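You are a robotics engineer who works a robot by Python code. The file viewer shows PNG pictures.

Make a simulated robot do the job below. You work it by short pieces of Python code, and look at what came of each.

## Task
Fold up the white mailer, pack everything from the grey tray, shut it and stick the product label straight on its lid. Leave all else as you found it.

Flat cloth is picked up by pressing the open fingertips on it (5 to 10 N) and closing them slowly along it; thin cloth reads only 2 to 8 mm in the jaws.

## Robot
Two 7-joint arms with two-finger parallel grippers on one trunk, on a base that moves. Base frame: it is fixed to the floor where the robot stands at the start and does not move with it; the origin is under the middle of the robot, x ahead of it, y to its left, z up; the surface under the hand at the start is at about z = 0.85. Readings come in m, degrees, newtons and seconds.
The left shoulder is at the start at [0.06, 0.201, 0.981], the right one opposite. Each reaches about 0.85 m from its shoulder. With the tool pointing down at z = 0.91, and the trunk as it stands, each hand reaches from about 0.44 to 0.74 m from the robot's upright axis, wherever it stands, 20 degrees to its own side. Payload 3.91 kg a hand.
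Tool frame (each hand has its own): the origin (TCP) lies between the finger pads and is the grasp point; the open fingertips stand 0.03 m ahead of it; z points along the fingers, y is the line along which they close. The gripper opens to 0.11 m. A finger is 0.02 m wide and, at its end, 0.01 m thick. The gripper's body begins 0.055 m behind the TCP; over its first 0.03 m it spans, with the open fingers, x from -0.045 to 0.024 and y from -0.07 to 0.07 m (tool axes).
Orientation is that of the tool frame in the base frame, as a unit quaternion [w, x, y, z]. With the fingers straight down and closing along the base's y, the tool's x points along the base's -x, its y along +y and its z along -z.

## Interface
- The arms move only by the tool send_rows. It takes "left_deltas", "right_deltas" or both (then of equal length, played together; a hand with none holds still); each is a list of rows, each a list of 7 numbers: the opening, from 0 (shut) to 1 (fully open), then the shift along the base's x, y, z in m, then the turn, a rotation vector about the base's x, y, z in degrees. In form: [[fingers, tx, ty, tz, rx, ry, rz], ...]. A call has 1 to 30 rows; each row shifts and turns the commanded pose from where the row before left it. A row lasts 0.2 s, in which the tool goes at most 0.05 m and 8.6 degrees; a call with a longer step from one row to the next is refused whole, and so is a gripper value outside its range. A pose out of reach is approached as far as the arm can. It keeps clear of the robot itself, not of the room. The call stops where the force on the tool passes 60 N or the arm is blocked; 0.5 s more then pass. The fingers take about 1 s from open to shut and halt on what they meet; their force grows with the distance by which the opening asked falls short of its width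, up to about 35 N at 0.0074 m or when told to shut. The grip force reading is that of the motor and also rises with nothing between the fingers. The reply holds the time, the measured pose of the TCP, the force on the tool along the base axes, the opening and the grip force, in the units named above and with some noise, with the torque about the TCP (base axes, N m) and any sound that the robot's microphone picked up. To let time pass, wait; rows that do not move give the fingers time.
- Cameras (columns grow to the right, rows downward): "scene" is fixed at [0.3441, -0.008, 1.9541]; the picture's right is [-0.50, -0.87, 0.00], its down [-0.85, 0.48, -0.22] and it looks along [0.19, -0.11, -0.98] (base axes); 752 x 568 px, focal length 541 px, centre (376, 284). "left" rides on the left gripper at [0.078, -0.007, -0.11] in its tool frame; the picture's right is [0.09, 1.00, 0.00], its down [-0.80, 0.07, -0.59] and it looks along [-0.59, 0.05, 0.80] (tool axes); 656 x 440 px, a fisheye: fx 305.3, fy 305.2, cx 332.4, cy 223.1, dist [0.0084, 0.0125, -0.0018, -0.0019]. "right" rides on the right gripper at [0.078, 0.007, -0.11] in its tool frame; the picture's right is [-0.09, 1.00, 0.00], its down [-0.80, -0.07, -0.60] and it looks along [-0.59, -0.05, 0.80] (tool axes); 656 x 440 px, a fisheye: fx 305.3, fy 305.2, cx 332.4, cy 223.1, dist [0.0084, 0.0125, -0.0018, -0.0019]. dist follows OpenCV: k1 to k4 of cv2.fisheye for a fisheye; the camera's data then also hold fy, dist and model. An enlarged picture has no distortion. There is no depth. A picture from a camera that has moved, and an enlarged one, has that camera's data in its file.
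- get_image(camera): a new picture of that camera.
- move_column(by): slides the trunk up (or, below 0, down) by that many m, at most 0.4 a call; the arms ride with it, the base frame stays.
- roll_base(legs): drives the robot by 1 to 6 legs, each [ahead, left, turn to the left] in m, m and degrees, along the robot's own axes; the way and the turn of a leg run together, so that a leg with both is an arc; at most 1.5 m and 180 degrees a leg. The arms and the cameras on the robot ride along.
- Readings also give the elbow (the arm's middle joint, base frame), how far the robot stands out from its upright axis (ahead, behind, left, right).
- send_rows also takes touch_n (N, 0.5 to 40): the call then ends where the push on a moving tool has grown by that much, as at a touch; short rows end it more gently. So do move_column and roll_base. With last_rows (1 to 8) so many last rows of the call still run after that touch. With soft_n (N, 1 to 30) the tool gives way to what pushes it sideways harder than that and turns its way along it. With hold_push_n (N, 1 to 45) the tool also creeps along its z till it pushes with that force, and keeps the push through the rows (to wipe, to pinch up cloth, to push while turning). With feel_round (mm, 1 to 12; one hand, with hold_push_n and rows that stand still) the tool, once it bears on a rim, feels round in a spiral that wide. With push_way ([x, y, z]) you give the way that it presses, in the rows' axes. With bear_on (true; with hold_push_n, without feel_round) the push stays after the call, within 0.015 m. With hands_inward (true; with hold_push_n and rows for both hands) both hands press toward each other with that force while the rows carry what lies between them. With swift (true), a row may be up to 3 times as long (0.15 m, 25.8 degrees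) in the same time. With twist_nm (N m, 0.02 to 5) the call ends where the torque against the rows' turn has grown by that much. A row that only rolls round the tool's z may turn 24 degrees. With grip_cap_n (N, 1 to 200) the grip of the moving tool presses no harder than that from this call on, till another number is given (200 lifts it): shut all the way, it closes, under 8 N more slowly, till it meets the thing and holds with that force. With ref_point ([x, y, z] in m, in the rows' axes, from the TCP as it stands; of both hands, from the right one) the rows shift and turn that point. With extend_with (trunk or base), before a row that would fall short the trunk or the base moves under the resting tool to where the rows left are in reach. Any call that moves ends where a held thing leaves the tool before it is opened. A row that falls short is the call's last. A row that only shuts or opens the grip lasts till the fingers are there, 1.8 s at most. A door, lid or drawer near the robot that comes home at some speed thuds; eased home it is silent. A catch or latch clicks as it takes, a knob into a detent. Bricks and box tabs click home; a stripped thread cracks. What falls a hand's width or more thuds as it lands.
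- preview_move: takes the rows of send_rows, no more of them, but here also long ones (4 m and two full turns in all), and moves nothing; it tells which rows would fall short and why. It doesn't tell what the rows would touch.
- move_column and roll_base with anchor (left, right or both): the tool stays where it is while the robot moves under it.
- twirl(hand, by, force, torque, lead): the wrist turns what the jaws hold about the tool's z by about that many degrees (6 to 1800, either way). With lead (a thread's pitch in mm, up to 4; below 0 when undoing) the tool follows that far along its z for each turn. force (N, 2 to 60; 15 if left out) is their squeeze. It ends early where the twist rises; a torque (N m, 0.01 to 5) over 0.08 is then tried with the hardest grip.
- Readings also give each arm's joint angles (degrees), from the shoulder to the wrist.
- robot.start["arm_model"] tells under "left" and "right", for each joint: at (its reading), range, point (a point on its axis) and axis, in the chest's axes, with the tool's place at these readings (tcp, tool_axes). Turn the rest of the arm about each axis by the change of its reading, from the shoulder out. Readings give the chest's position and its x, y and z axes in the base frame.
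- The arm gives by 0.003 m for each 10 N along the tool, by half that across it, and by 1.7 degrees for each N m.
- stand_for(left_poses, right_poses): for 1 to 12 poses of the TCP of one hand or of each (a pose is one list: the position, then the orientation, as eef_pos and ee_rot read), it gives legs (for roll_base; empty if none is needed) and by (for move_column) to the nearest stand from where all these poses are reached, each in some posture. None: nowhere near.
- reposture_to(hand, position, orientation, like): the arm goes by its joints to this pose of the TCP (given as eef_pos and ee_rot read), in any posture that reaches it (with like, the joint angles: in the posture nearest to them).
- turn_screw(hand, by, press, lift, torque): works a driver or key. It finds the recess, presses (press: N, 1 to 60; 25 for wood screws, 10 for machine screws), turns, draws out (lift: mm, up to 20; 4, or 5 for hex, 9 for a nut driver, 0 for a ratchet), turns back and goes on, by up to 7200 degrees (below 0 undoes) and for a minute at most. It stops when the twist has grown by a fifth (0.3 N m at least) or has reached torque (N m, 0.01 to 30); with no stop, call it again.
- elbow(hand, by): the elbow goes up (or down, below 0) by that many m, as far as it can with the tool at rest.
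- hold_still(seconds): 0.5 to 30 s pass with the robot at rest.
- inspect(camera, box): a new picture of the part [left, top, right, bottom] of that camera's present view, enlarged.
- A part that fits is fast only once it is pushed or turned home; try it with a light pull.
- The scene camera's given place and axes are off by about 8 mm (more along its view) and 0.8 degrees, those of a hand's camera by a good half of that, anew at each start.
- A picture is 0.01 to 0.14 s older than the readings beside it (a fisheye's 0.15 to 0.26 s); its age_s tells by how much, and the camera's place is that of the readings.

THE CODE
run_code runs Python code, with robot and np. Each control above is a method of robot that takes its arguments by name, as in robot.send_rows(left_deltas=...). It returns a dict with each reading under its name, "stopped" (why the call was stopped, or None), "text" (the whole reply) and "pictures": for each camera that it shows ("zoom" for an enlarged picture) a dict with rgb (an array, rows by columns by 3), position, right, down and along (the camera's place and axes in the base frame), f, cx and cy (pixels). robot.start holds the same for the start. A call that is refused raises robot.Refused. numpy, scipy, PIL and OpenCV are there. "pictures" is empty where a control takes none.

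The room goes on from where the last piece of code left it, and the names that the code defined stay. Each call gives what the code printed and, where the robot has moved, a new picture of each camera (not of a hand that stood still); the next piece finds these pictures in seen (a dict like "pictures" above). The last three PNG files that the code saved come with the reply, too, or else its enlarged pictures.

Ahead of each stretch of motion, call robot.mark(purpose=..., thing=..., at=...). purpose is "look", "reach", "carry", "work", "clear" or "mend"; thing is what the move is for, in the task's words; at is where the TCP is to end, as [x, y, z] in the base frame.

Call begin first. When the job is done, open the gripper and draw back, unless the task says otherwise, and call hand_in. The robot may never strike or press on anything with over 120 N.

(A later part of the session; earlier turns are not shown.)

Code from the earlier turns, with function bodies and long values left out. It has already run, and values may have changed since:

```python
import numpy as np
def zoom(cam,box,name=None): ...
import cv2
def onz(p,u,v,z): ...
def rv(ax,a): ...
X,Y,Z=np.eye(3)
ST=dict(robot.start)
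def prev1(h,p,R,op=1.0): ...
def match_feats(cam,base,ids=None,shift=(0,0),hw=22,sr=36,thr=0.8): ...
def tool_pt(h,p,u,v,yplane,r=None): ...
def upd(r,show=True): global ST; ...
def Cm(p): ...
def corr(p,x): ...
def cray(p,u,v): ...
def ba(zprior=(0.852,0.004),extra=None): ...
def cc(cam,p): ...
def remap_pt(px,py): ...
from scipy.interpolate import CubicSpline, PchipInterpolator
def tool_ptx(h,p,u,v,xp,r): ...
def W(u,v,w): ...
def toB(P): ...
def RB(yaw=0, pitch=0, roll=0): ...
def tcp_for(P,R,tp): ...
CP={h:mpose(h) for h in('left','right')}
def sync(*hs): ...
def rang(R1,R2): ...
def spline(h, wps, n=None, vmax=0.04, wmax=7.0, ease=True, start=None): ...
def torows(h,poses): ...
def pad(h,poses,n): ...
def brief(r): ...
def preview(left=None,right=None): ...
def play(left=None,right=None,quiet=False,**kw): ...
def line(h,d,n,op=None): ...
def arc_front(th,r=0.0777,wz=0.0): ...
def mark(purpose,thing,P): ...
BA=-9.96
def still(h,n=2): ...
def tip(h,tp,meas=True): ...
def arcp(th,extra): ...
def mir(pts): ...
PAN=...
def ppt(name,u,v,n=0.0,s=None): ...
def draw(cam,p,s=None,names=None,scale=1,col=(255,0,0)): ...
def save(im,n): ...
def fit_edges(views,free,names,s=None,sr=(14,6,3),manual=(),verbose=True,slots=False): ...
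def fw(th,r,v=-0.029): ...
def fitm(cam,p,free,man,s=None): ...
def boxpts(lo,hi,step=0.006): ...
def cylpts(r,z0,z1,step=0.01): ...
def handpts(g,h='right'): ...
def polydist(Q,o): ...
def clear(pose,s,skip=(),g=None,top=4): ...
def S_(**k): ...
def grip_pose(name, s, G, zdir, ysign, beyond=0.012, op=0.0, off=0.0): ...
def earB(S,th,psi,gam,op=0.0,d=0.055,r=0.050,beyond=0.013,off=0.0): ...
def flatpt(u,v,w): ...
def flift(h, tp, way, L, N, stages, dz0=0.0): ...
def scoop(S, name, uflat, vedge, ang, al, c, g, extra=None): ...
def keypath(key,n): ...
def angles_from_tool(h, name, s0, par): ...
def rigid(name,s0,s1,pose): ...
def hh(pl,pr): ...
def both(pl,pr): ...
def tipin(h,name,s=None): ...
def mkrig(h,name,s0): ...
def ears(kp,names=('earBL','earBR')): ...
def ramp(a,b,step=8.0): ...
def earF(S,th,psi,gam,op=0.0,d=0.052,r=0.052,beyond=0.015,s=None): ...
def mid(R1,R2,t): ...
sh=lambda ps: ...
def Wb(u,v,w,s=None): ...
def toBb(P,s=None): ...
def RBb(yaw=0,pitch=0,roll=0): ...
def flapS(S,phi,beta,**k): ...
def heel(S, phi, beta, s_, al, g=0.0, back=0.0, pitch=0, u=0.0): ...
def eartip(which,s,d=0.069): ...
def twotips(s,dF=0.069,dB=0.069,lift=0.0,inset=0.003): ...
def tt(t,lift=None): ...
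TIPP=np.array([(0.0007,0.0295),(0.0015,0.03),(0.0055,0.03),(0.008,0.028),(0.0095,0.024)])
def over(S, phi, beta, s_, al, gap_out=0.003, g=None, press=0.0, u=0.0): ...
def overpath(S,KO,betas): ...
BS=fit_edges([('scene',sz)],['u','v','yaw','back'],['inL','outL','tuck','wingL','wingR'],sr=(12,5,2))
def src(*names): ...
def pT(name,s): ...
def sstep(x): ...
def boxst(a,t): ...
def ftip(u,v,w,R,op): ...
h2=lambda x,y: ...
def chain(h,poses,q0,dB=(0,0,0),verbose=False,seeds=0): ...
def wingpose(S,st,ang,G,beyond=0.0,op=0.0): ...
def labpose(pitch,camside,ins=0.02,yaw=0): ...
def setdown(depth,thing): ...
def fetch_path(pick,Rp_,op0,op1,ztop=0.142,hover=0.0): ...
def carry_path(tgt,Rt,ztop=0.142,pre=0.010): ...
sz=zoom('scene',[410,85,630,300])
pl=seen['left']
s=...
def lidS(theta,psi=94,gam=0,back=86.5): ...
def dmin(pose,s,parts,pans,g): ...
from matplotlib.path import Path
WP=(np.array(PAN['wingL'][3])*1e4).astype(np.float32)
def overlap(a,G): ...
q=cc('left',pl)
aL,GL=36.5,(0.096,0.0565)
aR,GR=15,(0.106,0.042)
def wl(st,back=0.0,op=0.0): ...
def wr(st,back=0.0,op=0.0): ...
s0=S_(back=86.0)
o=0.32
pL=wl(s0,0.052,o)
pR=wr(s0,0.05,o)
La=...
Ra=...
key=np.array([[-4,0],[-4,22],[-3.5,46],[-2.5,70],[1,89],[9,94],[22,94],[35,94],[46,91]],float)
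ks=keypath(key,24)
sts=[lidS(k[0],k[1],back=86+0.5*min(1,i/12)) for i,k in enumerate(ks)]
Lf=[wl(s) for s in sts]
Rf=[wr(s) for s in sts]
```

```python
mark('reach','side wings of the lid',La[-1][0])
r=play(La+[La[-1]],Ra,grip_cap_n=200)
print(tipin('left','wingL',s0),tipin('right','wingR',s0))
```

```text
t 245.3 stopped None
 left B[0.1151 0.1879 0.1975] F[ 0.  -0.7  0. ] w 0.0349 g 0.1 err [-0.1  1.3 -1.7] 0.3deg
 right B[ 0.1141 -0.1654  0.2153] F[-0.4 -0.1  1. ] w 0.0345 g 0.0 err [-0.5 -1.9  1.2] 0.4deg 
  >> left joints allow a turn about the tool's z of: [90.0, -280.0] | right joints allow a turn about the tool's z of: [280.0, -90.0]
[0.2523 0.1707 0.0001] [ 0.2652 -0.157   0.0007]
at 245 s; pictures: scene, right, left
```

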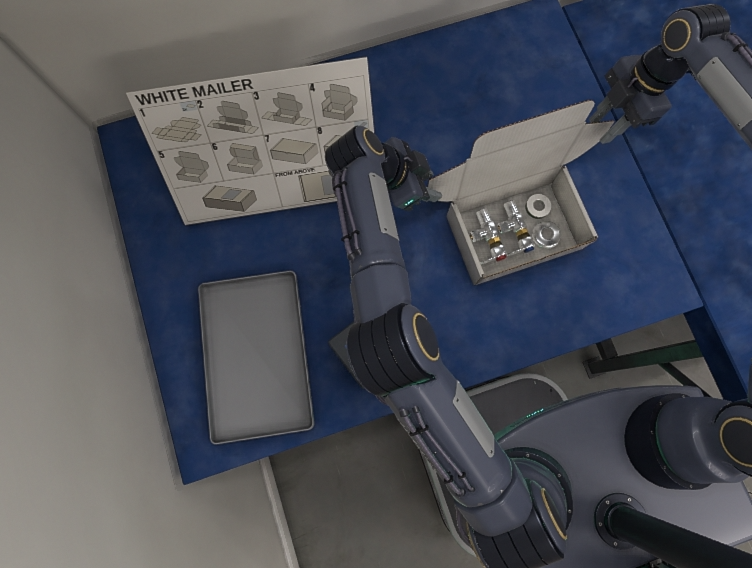

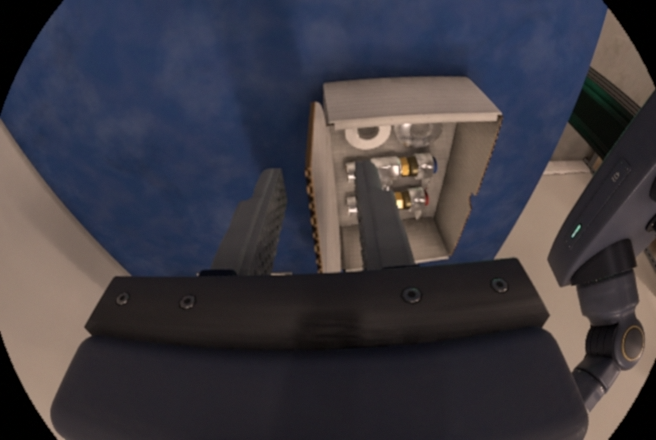

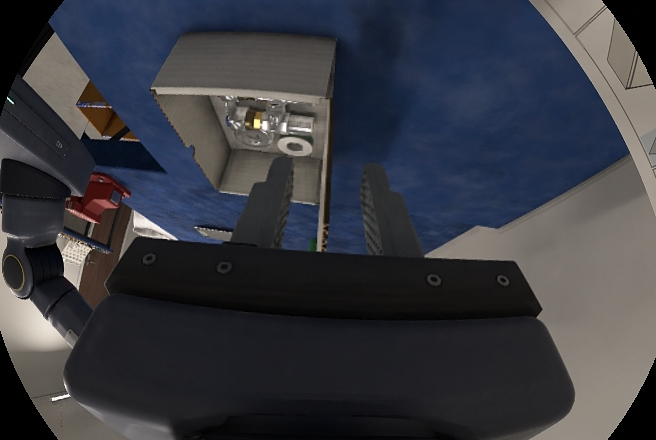

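```python
sync()
fL=mkrig('left','wingL',s0); fR=mkrig('right','wingR',s0)
r=play([(CP['left'][0],CP['left'][1],0.0)],[(CP['right'][0],CP['right'][1],0.0)])
key=np.array([[-4,0],[-4,22],[-3.5,46],[-2.5,70],[0,88],[6,94]],float)
ks=[PchipInterpolator(np.linspace(0,1,6),key)(x) for x in ramp(0,1,1/15.5)]
sts=[lidS(k[0],k[1],back=86+0.5*min(1,i/12)) for i,k in enumerate(ks)]
Lf=[fL(s) for s in sts]; Rf=[fR(s) for s in sts]
print(len(Lf),max(rang(a[1],b[1]) for a,b in zip(Lf,Lf[1:])))
if 0.001<r['left_gripper_width']<0.005 and 0.001<r['right_gripper_width']<0.005 and preview(Lf,Rf):
    mark('work','side wings of the lid',Lf[-1][0])
    r=play(Lf+[Lf[-1]],Rf)
    print(r['left_wrist_torque'],r['right_wrist_torque'])
```

```text
t 246.3 stopped None
 left B[0.1152 0.1881 0.1979] F[ 0.3  0.6 -0.3] w 0.0024 g 34.7 err [0.1 0.1 0.4] 0.2deg
 right B[ 0.1148 -0.1649  0.2141] F[0.5 0.5 0.4] w 0.0021 g 35.1 err [ 0.6  0.4 -1.2] 0.2deg 
  >> left joints allow a turn about the tool's z of: [90.0, -280.0] | right joints allow a turn about the tool's z of: [280.0, -90.0]
17 7.766332189764435
preview 17 every row is in reach
t 250.2 stopped None
 left B[0.0173 0.1059 0.1907] F[-0.1  3.9 -0.9] w 0.0024 g 35.1 err [-0.9 -1.7  1.4] 0.3deg
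 right B[ 0.0399 -0.108   0.2078] F[-0.5 -1.8  1.2] w 0.0021 g 35.1 err [ 1.2  1.8 -1.7] 0.2deg 
  >> left joints allow a turn about the tool's z of: [280.0, -210.0] | right joints allow a turn about the tool's z of: [180.0, -220.0]
[0.12, -0.42, 0.13] [0.1, 0.5, 0.0]
at 250 s; pictures: scene, right, left
```

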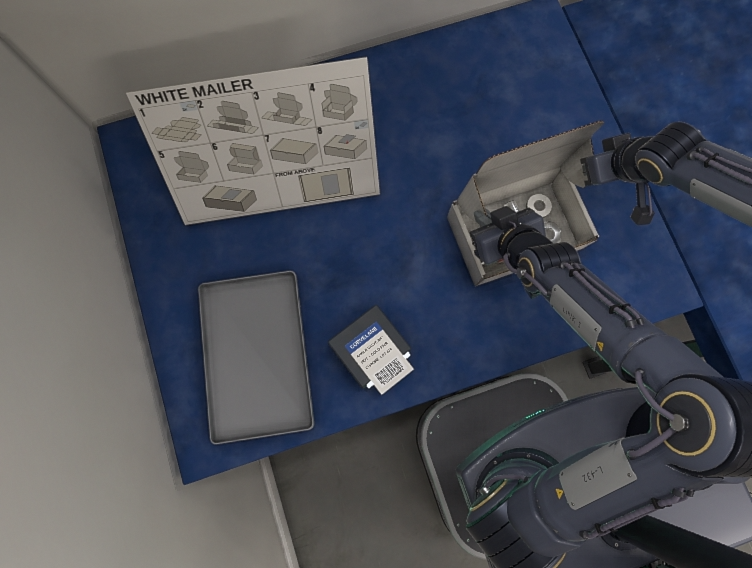

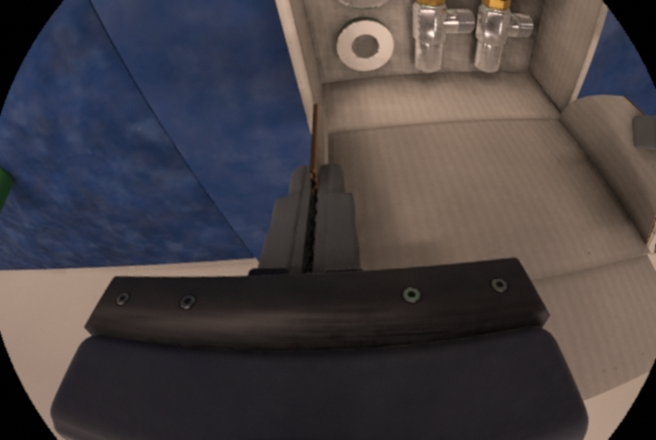

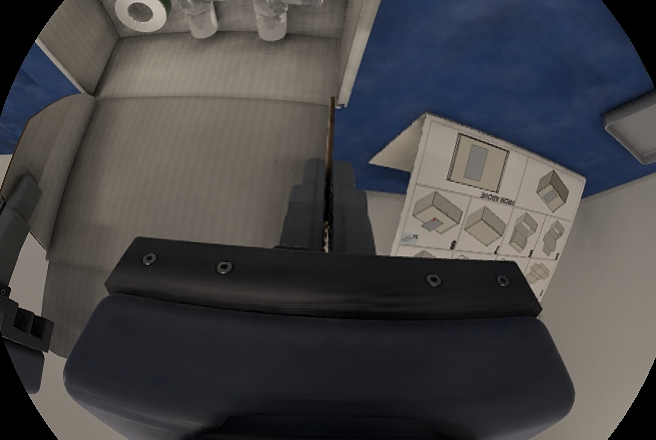

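```python
print(toB(ST['left_elbow']),toB(ST['right_elbow']),ST['left_joint angles'],ST['right_joint angles'],ST['chest position'])
s1=sts[-1]; print(tipin('left','wingL',s1),tipin('right','wingR',s1))
sz=zoom('scene',[425,100,645,300])
save(draw('scene',sz,s1,names=['base','front','lid','tuck','wingL','wingR','stripL','stripR']),'a.png'); save(draw('left',seen['left'],s1,scale=2,names=['back','lid','tuck','wingL','wingR','stripL','stripR']),'b.png'); save(draw('right',seen['right'],s1,scale=2,names=['back','lid','tuck','wingL','wingR','stripL','stripR']),'c.png')
ks2=[(t,94 if t<40 else 94-3*(t-40)/6) for t in ramp(6,46,4.2)]
st2=[lidS(*k) for k in ks2]; Lt=[fL(s) for s in st2]; Rt2=[fR(s) for s in st2]
preview(Lt,Rt2)
```

```text
[-0.3521  0.0924  0.5557] [-0.2913 -0.1678  0.5735] [-69.1, 54.6, -56.2, 110.2, 21.4, 5.1, 14.6] [-23.7, 32.5, -18.9, 95.8, -21.7, 36.8, 24.6] [0.0066, -0.2884, 1.1317]
[0.2538 0.1718 0.0015] [ 0.2634 -0.1568  0.0017]
preview 11 every row is in reach
at 250 s; pictures: scene, a.png, b.png, c.png
```

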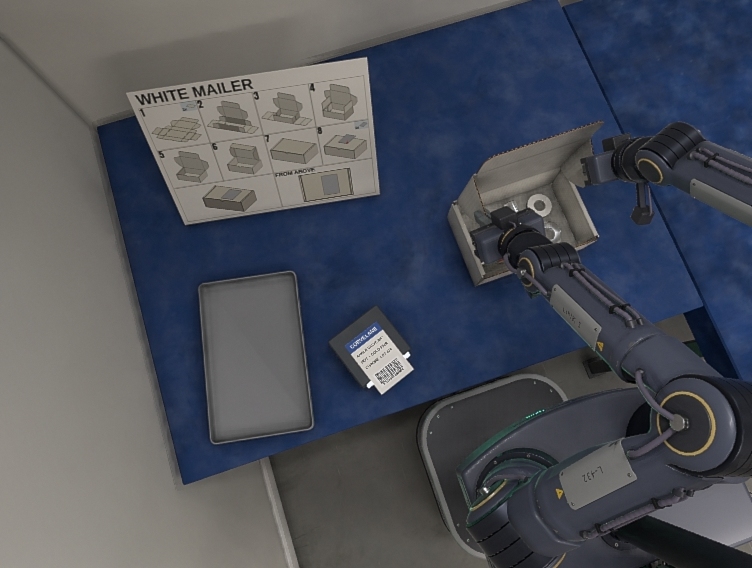

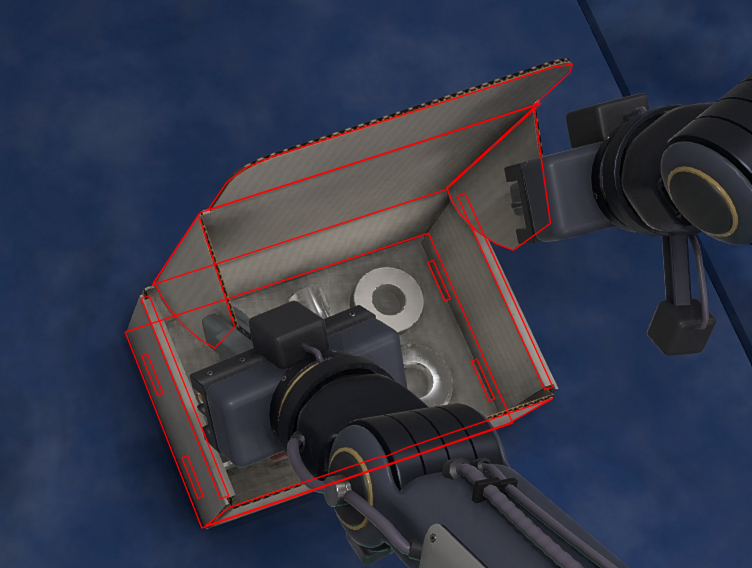

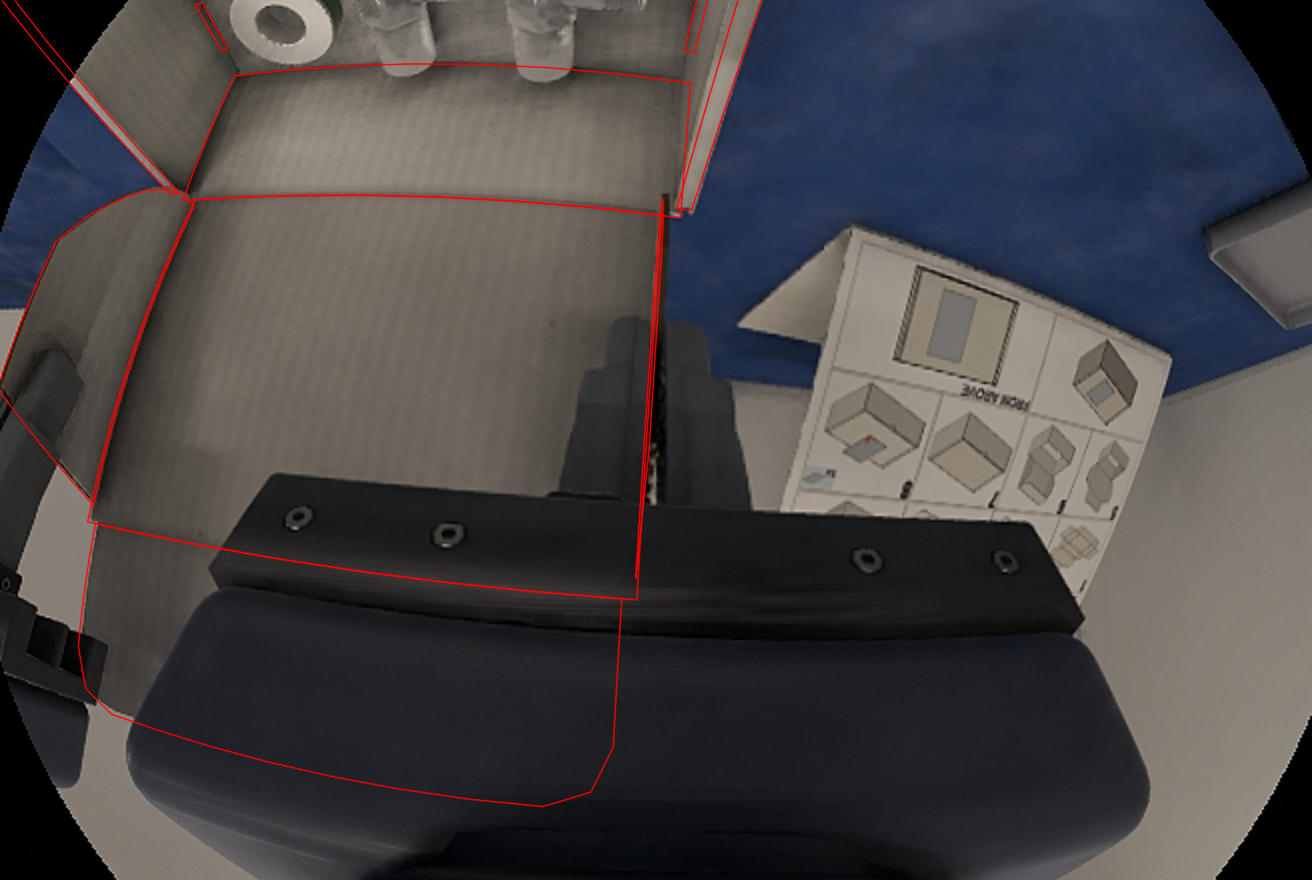

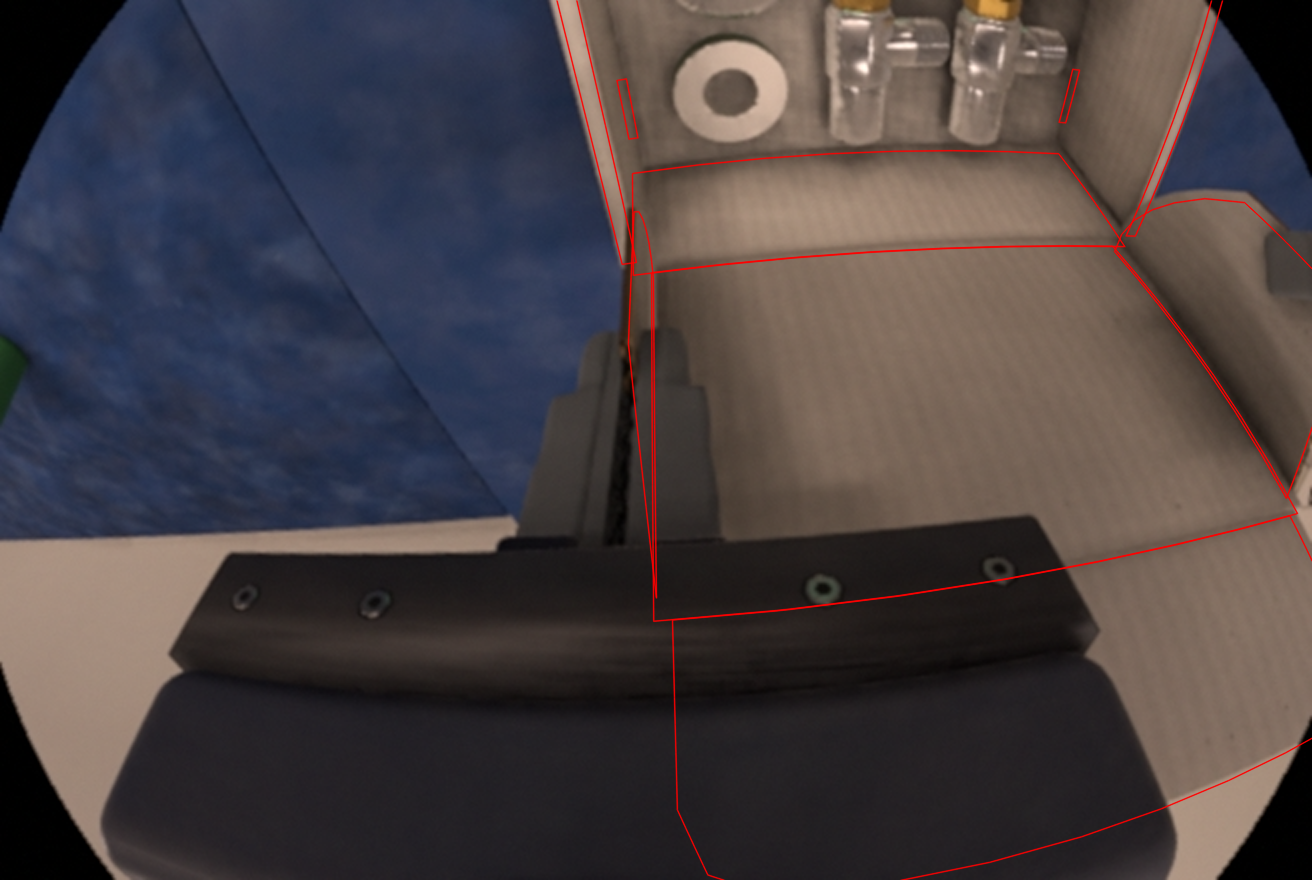

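```python
mark('work','lid of the mailer',Lt[-1][0])
r=play(Lt+[Lt[-1]],Rt2)
print(r['left_wrist_torque'],r['right_wrist_torque'],toB(ST['left_elbow']),toB(ST['right_elbow']),ST['left_joint angles'],ST['chest position'])
s2=st2[-1]; print(tipin('left','wingL',s2),tipin('right','wingR',s2))
```

```text
t 255.5 stopped None
 left B[-0.0329  0.1096  0.1095] F[1.6 2.1 0.5] w 0.0024 g 34.5 err [-1.  -2.2  2.2] 0.3deg
 right B[-0.0292 -0.1111  0.1373] F[ 0.6 -4.2  1.9] w 0.0021 g 35.1 err [0.5 1.1 0.3] 0.9deg 
  >> left joints allow a turn about the tool's z of: [0.0, -20.0] | right joints allow a turn about the tool's z of: [300.0, -10.0]
[0.05, -0.04, 0.19] [0.05, -0.16, -0.09] [-0.1727  0.1544  0.4373] [-0.2793  0.0738  0.4838] [-29.6, 71.0, -4.4, 124.8, -149.3, 95.0, 172.7] [0.007, -0.2884, 1.1312]
[0.2546 0.1699 0.0023] [ 0.2657 -0.1565  0.0009]
at 255 s; pictures: scene, right, left
```

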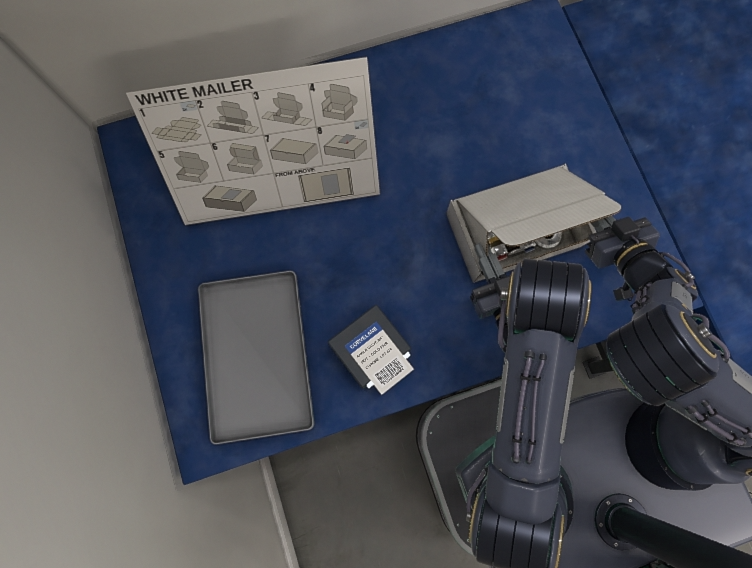

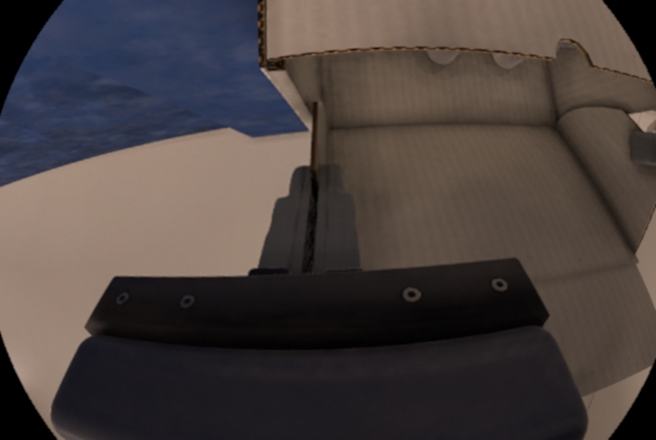

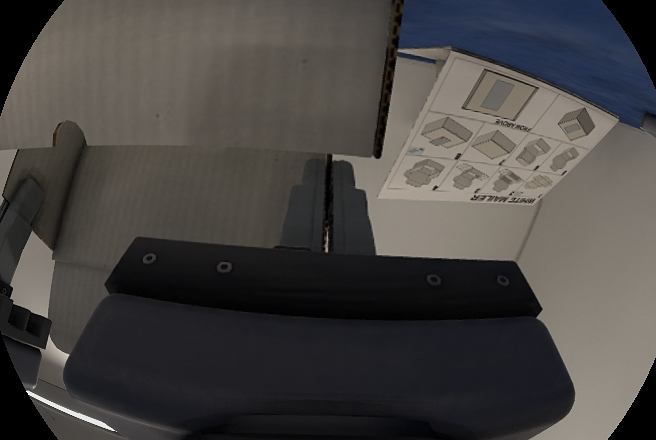

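```python
sz=zoom('scene',[435,140,645,298])
s=fit_edges([('scene',sz)],['u','v','yaw','back','lid'],['base','outL','stripL','lid','tuck','back'],s=s2,sr=(6,3))
print('theta',s['lid']+s['back']-90)
save(draw('scene',sz,s,names=['base','front','back','lid','tuck','wingL','wingR','stripL','stripR']),'a.png'); save(sz['rgb'],'b.png')
save(draw('right',seen['right'],s,scale=2,names=['front','back','lid','tuck','wingL','wingR','stripL','stripR']),'c.png')
print(ST['right_joint angles'])
```

```text
fit n 211 med 0.26 {'u': 0.0263, 'v': -0.0036, 'yaw': -0.4222, 'back': 90.1329, 'lid': 45.4409}
theta 45.57383419592679
[-57.0, 70.1, -63.7, 135.5, -7.9, -55.3, 45.8]
at 255 s; pictures: a.png, b.png, c.png
```

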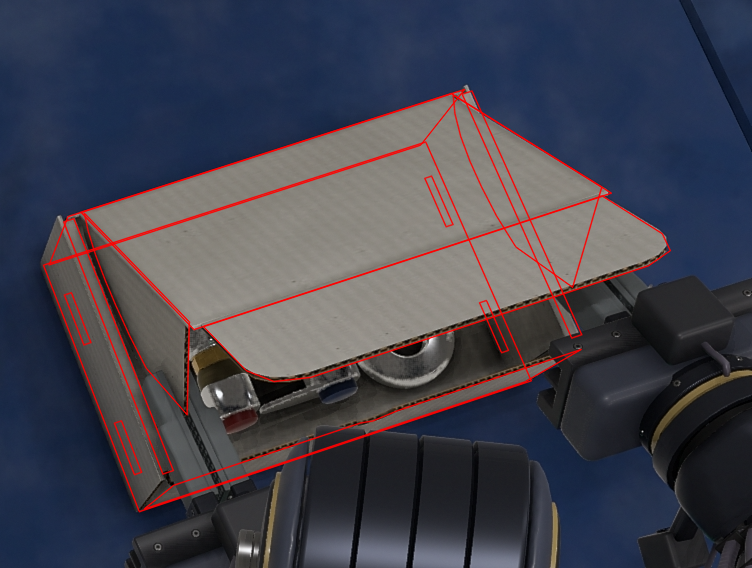

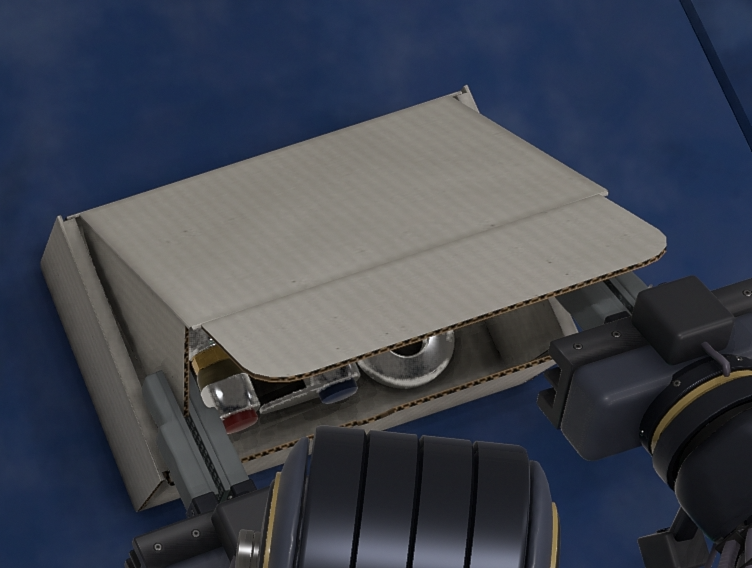

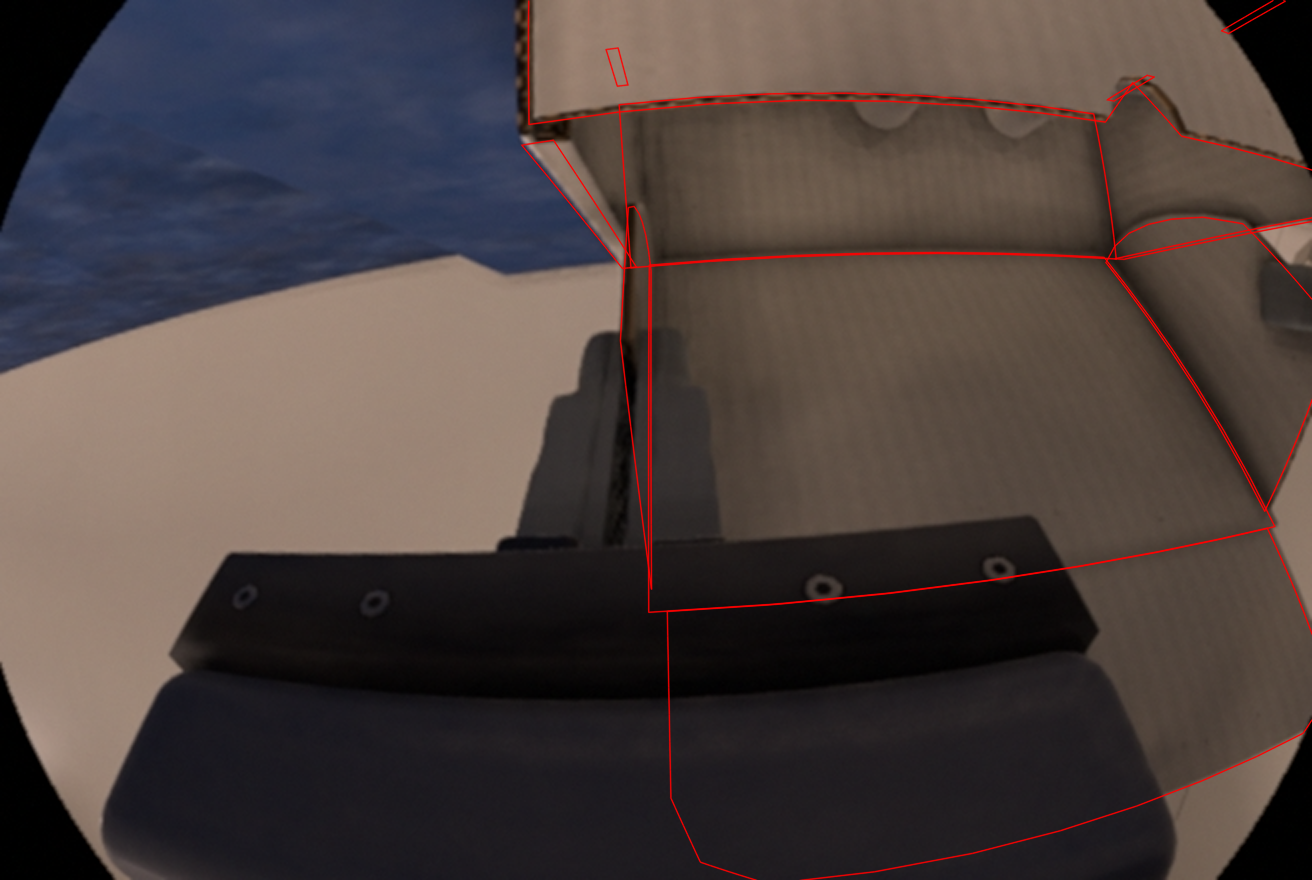

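```python
BS.update(u=s['u'],v=s['v'],yaw=s['yaw'],back=90.0,front=86.5,lid=45.6,wingL=90,wingR=89,tuck=0)
def lidS(theta,gam=0,back=90.0): return S_(back=back,lid=theta+90-back,tuck=gam)
VR=-0.03
def support(R,sg,name,st,coord,gap=0.0):
    # pad-plane point (TCP level) of the near (sg=-1) or far (sg=+1) finger whose tip lies on a panel's outer face
    z=R[:,2]; e=R[:,1]*np.sign(R[:,1]@rv(Z,BA)@np.array([1,0,0.])); n=pT(name,st)[0][:,2]
    Q=np.array([sg*e*y+z*zz for y,zz in TIPP]); base=ppt(name,coord,VR,-0.0015-gap,st); O=base-(sg*e*0.002+z*0.029)
    return O-n*((Q+O-base)@n).max(),e
def straddle(theta,gam,t,P=0.0,g=None,gap=0.0,fgap=0.0,back=90.0):
    st=lidS(theta,gam,back); R=RBb(90,P); O,e=support(R,-1,'tuck',st,0.3142+t,gap)
    if g is None:
        Rk,tk=pT('lid',st); n=Rk[:,2]; Q=np.array([O+e*y+R[:,2]*zz for y,zz in TIPP]); g=(((Q-tk)@n).max()+0.0015+fgap)/-(e@n)
    return (O+e*g/2,R,g/0.11),st
pe,ste=straddle(45.6,103,0.047); print('end opening',pe[2]*0.11,toBb(pe[0]))
gs=[0,8,18,30,42,54,66,77,87,95,100,103]
gE=pe[2]*0.11
Tp=[straddle(45.6,g,0.052-0.005*g/103,g=gE)[0] for g in gs]
sync()
pR0=CP['right']; zr=pR0[1][:,2]; vh_=rv(Z,BA)@np.array([0,1.,0])
op1=0.12
rel=(pR0[0]-vh_*0.002,pR0[1],op1)
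pre=straddle(45.6,0,0.052,g=gE,gap=0.012)[0]
Rp=[rel,(rel[0]-zr*0.015,pR0[1],op1)]+spline('right',[(rel[0]-zr*0.05-vh_*0.012,mid(pR0[1],pre[1],0.06),0.16),(Wb(-0.115,-0.165,0.215),mid(pR0[1],pre[1],0.4),0.35),(Wb(-0.085,-0.115,0.283),mid(pR0[1],pre[1],0.72),0.55),(Wb(-0.045,-0.05,0.29),mid(pR0[1],pre[1],0.95),pre[2]),pre],start=(rel[0]-zr*0.015,pR0[1],op1),wmax=8)
pL=(*CP['left'],0.003/0.11)
for p in Rp: print(toBb(p[0]),clear(p,BS,top=3),hh(pL,p))
for p,g in zip(Tp,gs): st=lidS(45.6,g); print(g,toBb(p[0]),clear(p,st,top=3),'| L',clear(pL,st,skip=('wingL',),top=2),hh(pL,p))
preview(None,Rp+Tp)
```

```text
end opening 0.0663307227775024 [-0.0232 -0.03    0.1793]
[-0.0548 -0.11    0.1373] fm-wingR 1 fp-wingR 8 body-tuck 21 110
[-0.0679 -0.1099  0.1445] fm-wingR 1 fp-wingR 9 body-tuck 25 110
[-0.0826 -0.1146  0.1513] fp-wingR 8 fm-wingR 9 body-tuck 31 117
[-0.0997 -0.1233  0.1633] fp-wingR 26 fm-wingR 29 body-tuck 44 130
[-0.1057 -0.1343  0.1752] fp-wingR 37 fm-wingR 43 fp-tuck 49 150
[-0.1101 -0.1457  0.1853] fp-wingR 48 fp-tuck 51 fm-wingR 56 169
[-0.113  -0.1557  0.1949] fp-tuck 53 fp-wingR 59 fp-lid 63 185
[-0.1146 -0.1627  0.2048] fp-tuck 55 fm-tuck 65 fp-wingR 68 191
[-0.115  -0.165   0.2162] fp-tuck 53 fm-tuck 64 fm-lid 74 194
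[-0.1126 -0.161   0.2313] fp-tuck 46 fm-tuck 56 fm-lid 72 192
[-0.107  -0.1516  0.2491] fp-tuck 35 fm-tuck 45 fm-lid 70 189
[-0.0994 -0.1389  0.2659] fp-tuck 26 fm-tuck 39 fm-lid 71 185
[-0.0908 -0.1246  0.2786] fp-tuck 22 fm-tuck 40 fm-lid 73 181
[-0.0823 -0.1103  0.2841] fp-tuck 20 fm-tuck 40 fm-lid 71 175
[-0.0726 -0.0924  0.287 ] fp-tuck 18 fm-tuck 44 fm-lid 70 167
[-0.0609 -0.0721  0.2891] fp-tuck 16 fm-tuck 53 fm-lid 71 158
[-0.0467 -0.052   0.29  ] fp-tuck 17 fm-tuck 63 fm-lid 73 151
[-0.031  -0.0373  0.278 ] fp-tuck 11 fm-tuck 65 fp-lid 65 139
[-0.0215 -0.03    0.2664] fp-tuck 10 fp-lid 51 fm-tuck 63 130
0 [-0.0299 -0.03    0.2578] fp-tuck -1 fp-lid 49 fm-tuck 51 | L fp-stripL 13 fp-outL 14 121
8 [-0.0352 -0.03    0.252 ] fp-tuck -1 fm-lid 43 fm-tuck 43 | L fp-stripL 13 fp-outL 14 116
18 [-0.0403 -0.03    0.2442] fp-tuck -1 fm-lid 34 fm-tuck 34 | L fp-stripL 13 fp-outL 14 109
30 [-0.0444 -0.03    0.2337] fp-tuck -1 fm-lid 23 fm-tuck 24 | L fp-stripL 13 fp-outL 14 101
42 [-0.046  -0.03    0.2226] fp-tuck -0 fm-lid 14 fm-tuck 17 | L fp-stripL 13 fp-outL 14 94
54 [-0.0454 -0.03    0.2122] fp-tuck -0 fm-lid 7 fm-tuck 18 | L fp-stripL 13 fp-outL 14 90
66 [-0.0426 -0.03    0.2024] fp-tuck -1 fm-lid 2 fm-tuck 21 | L body-tuck 12 fp-stripL 13 86
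77 [-0.0383 -0.03    0.1941] fm-lid -1 fp-tuck -1 fm-tuck 25 | L fp-stripL 13 fp-outL 14 85
87 [-0.0333 -0.03    0.1876] fm-lid -1 fp-tuck -1 fm-tuck 30 | L fp-stripL 13 fp-outL 14 86
95 [-0.0285 -0.03    0.1831] fm-lid -1 fp-tuck -1 fp-lid 29 | L fm-tuck 11 fp-stripL 13 87
100 [-0.0252 -0.03    0.1806] fm-lid -1 fp-tuck -1 fp-lid 25 | L fm-tuck 8 fp-stripL 13 89
103 [-0.0232 -0.03    0.1793] fp-tuck -1 fm-lid -1 fp-lid 23 | L fm-tuck 7 fp-stripL 13 90
preview 31 every row is in reach
at 255 s; pictures: scene
```

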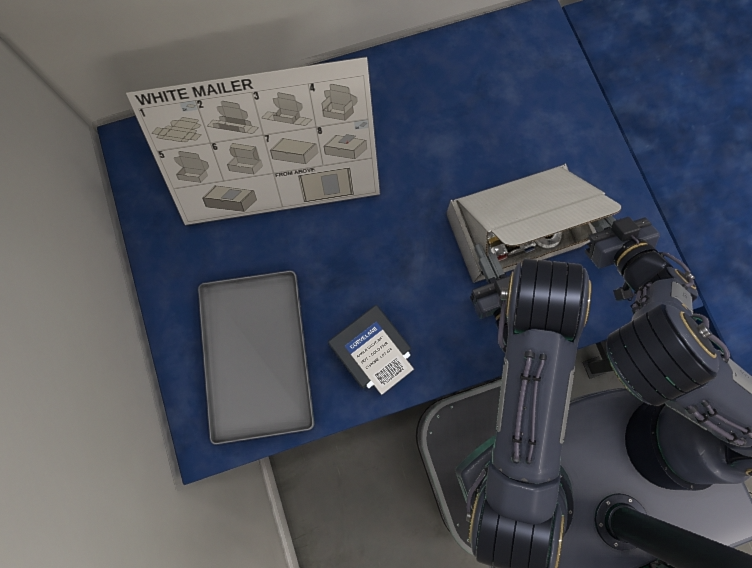

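```python
print([(g,round(straddle(45.6,g,0.052-0.005*g/103,fgap=0.002)[0][2]*0.11,4)) for g in gs])
rel=(pR0[0]-vh_*0.0055,pR0[1],op1); g0=0.074
pre=straddle(45.6,0,0.052,g=g0,gap=0.010)[0]
Rp=[rel,rel,(rel[0]-zr*0.015,pR0[1],op1)]+spline('right',[(rel[0]-zr*0.048-vh_*0.010,mid(pR0[1],pre[1],0.06),0.16),(Wb(-0.108,-0.158,0.215),mid(pR0[1],pre[1],0.4),0.35),(Wb(-0.082,-0.115,0.283),mid(pR0[1],pre[1],0.72),0.55),(Wb(-0.04,-0.05,0.29),mid(pR0[1],pre[1],0.95),pre[2]),pre],start=(rel[0]-zr*0.015,pR0[1],op1),wmax=8)
print([clear(p,BS,top=1) for p in Rp])
if preview(None,Rp):
    mark('reach','tuck flap of the lid',Rp[-1][0])
    r=play(None,Rp)
    print(r['left_wrist_torque'],toB(ST['left_elbow']),toB(ST['right_elbow']),ST['right_joint angles'],ST['left_joint angles'],ST['chest position'])
```

```text
[(0, np.float64(-0.0043)), (8, np.float64(0.0069)), (18, np.float64(0.02)), (30, np.float64(0.0348)), (42, np.float64(0.0478)), (54, np.float64(0.0578)), (66, np.float64(0.065)), (77, np.float64(0.0692)), (87, np.float64(0.0708)), (95, np.float64(0.0706)), (100, np.float64(0.0699)), (103, np.float64(0.0692))]
['fm-wingR 4', 'fm-wingR 4', 'fm-wingR 4', 'fp-wingR 6', 'fp-wingR 24', 'fp-wingR 34', 'fp-wingR 43', 'fp-tuck 48', 'fp-tuck 47', 'fp-tuck 45', 'fp-tuck 38', 'fp-tuck 28', 'fp-tuck 20', 'fp-tuck 19', 'fp-tuck 18', 'fp-tuck 17', 'fp-tuck 16', 'fp-tuck 17', 'fp-tuck 10', 'fp-tuck 8']
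preview 20 every row is in reach
t 260.5 stopped None
 left B[-0.0332  0.1107  0.1101] F[1.3 1.2 2. ] w 0.0024 g 35.4 err [-0.2  1.2  0.6] 0.4deg
 right B[ 0.0054 -0.0325  0.2653] F[-0.7 -0.   0.2] w 0.0738 g 0.1 err [-1.7  1.   0.3] 0.7deg 
  >> right joints allow a turn about the tool's z of: [70.0, -260.0]
[0.02, -0.12, 0.09] [-0.1727  0.1544  0.4373] [-0.2937  0.0569  0.505 ] [-58.6, 64.1, -82.8, 77.6, -136.7, -83.1, 74.0] [-29.7, 70.7, -4.5, 125.1, -149.3, 94.9, 172.5] [0.0069, -0.2871, 1.1288]
at 261 s; pictures: scene, right
```

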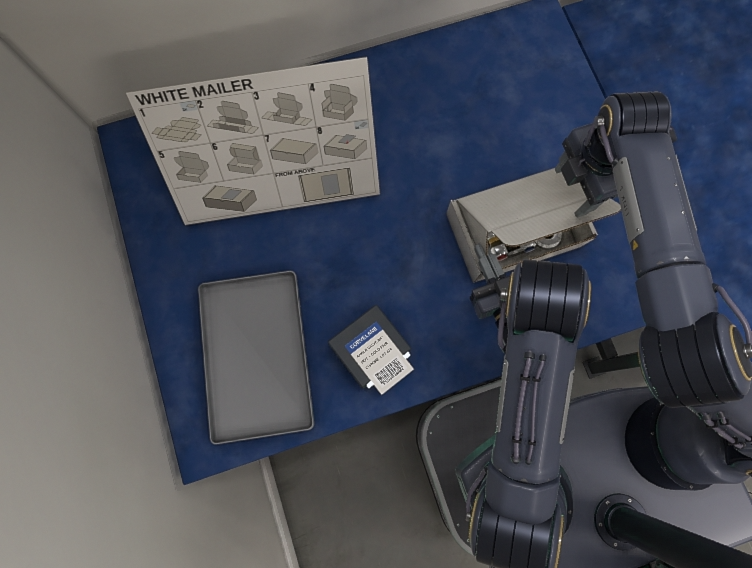

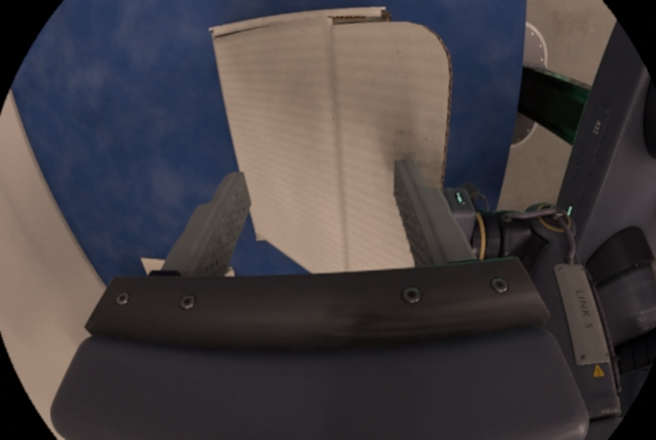

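```python
sz=zoom('scene',[435,140,645,298]); pr_=seen['right']
s=fit_edges([('scene',sz),('right',pr_)],['u','v','yaw','back','lid'],['base','outL','stripL','stripR','lid','tuck','back'],s=BS,sr=(6,3))
th=s['lid']+s['back']-90; print('theta',th)
save(draw('right',pr_,s,scale=2,names=['front','back','lid','tuck','wingL','wingR','stripL','stripR']),'c.png')
```

```text
fit n 412 med 0.97 {'u': 0.0263, 'v': -0.0025, 'yaw': -0.3707, 'back': 90.1101, 'lid': 44.8108}
theta 44.92091907286371
at 261 s; pictures: c.png
```

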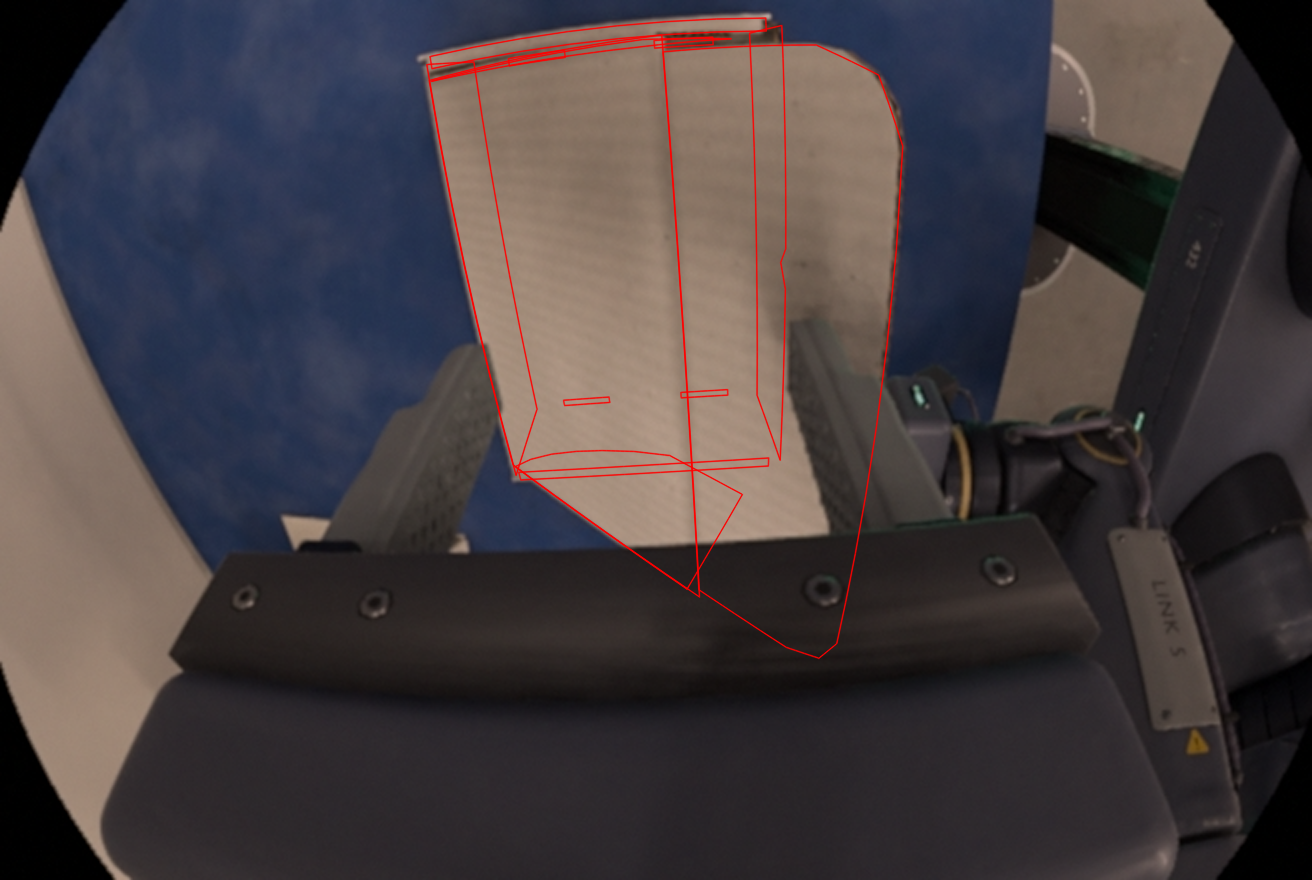

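```python
BS.update(v=-0.003,yaw=-0.4,lid=45.2); sync('right')
gs=[0,9,20,32,44,56,67,77,86,93,99,103]; gg=[0.074]*9+[0.072,0.070,0.068]
Tp=[straddle(45.2,g,0.052-0.003*g/103,g=w_)[0] for g,w_ in zip(gs,gg)]
if preview(None,Tp):
    mark('work','tuck flap of the lid',Tp[-1][0])
    r=play(None,Tp+[Tp[-1]]*2)
    print(r['left_wrist_torque'],r['right_wrist_torque'],ST['right_mean force'],ST['left_mean force'],toB(ST['right_elbow']))
```

```text
preview 12 every row is in reach
t 263.4 stopped None
 left B[-0.0332  0.1107  0.1099] F[1.  1.  0.4] w 0.0024 g 34.7 err [-0.2  1.2  0.4] 0.3deg
 right B[ 0.0033 -0.0328  0.1816] F[-2.  -1.1  3.2] w 0.0689 g 0.8 err [0.1 0.  3.1] 0.5deg 
  >> right joints allow a turn about the tool's z of: [20.0, -260.0]
[0.11, -0.09, 0.11] [0.03, 0.19, -0.01] [-2.84, -0.17, 4.0] [1.15, 0.54, -0.15] [-0.2773  0.0689  0.4817]
at 263 s; pictures: scene, right
```

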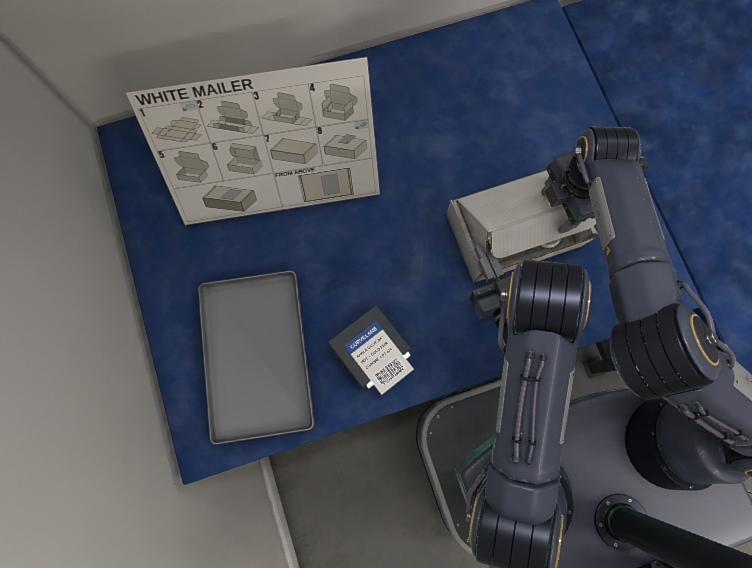

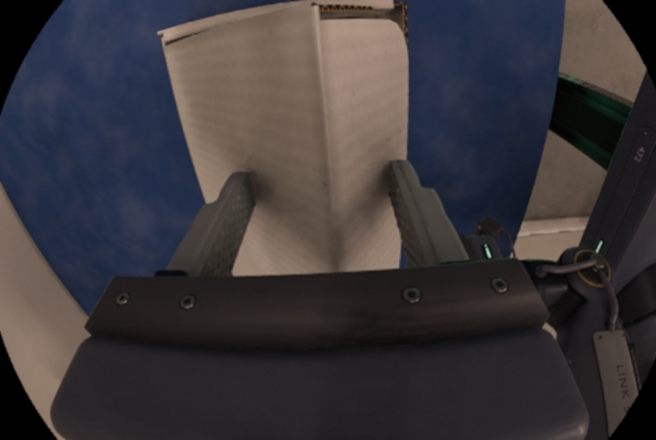

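```python
sz=zoom('scene',[435,140,645,298]); pr_=seen['right']; pl=robot.get_image(camera='left')['pictures']['left']
s=lidS(45.2,100)
s=fit_edges([('scene',sz),('right',pr_)],['u','v','yaw','back','lid','tuck'],['base','outL','stripL','stripR','lid','tuck','back'],s=s,sr=(6,3))
print('theta',s['lid']+s['back']-90)
N=['front','back','lid','tuck','wingL','wingR','stripL','stripR']
save(draw('scene',sz,s,names=N),'a.png'); save(draw('left',pl,s,scale=2,names=N),'b.png'); save(draw('right',pr_,s,scale=2,names=N),'c.png')
print(ST['right_joint angles'],ST['left_joint angles'])
```

```text
fit n 337 med 0.4 {'u': 0.0266, 'v': -0.0028, 'yaw': -0.2508, 'back': 90.1552, 'lid': 45.9487, 'tuck': 99.3017}
theta 46.10382150256825
[-56.3, 69.5, -77.2, 84.9, -131.2, -72.7, 70.0] [-29.7, 70.8, -4.5, 125.0, -149.3, 94.9, 172.5]
at 263 s; pictures: a.png, b.png, c.png
```

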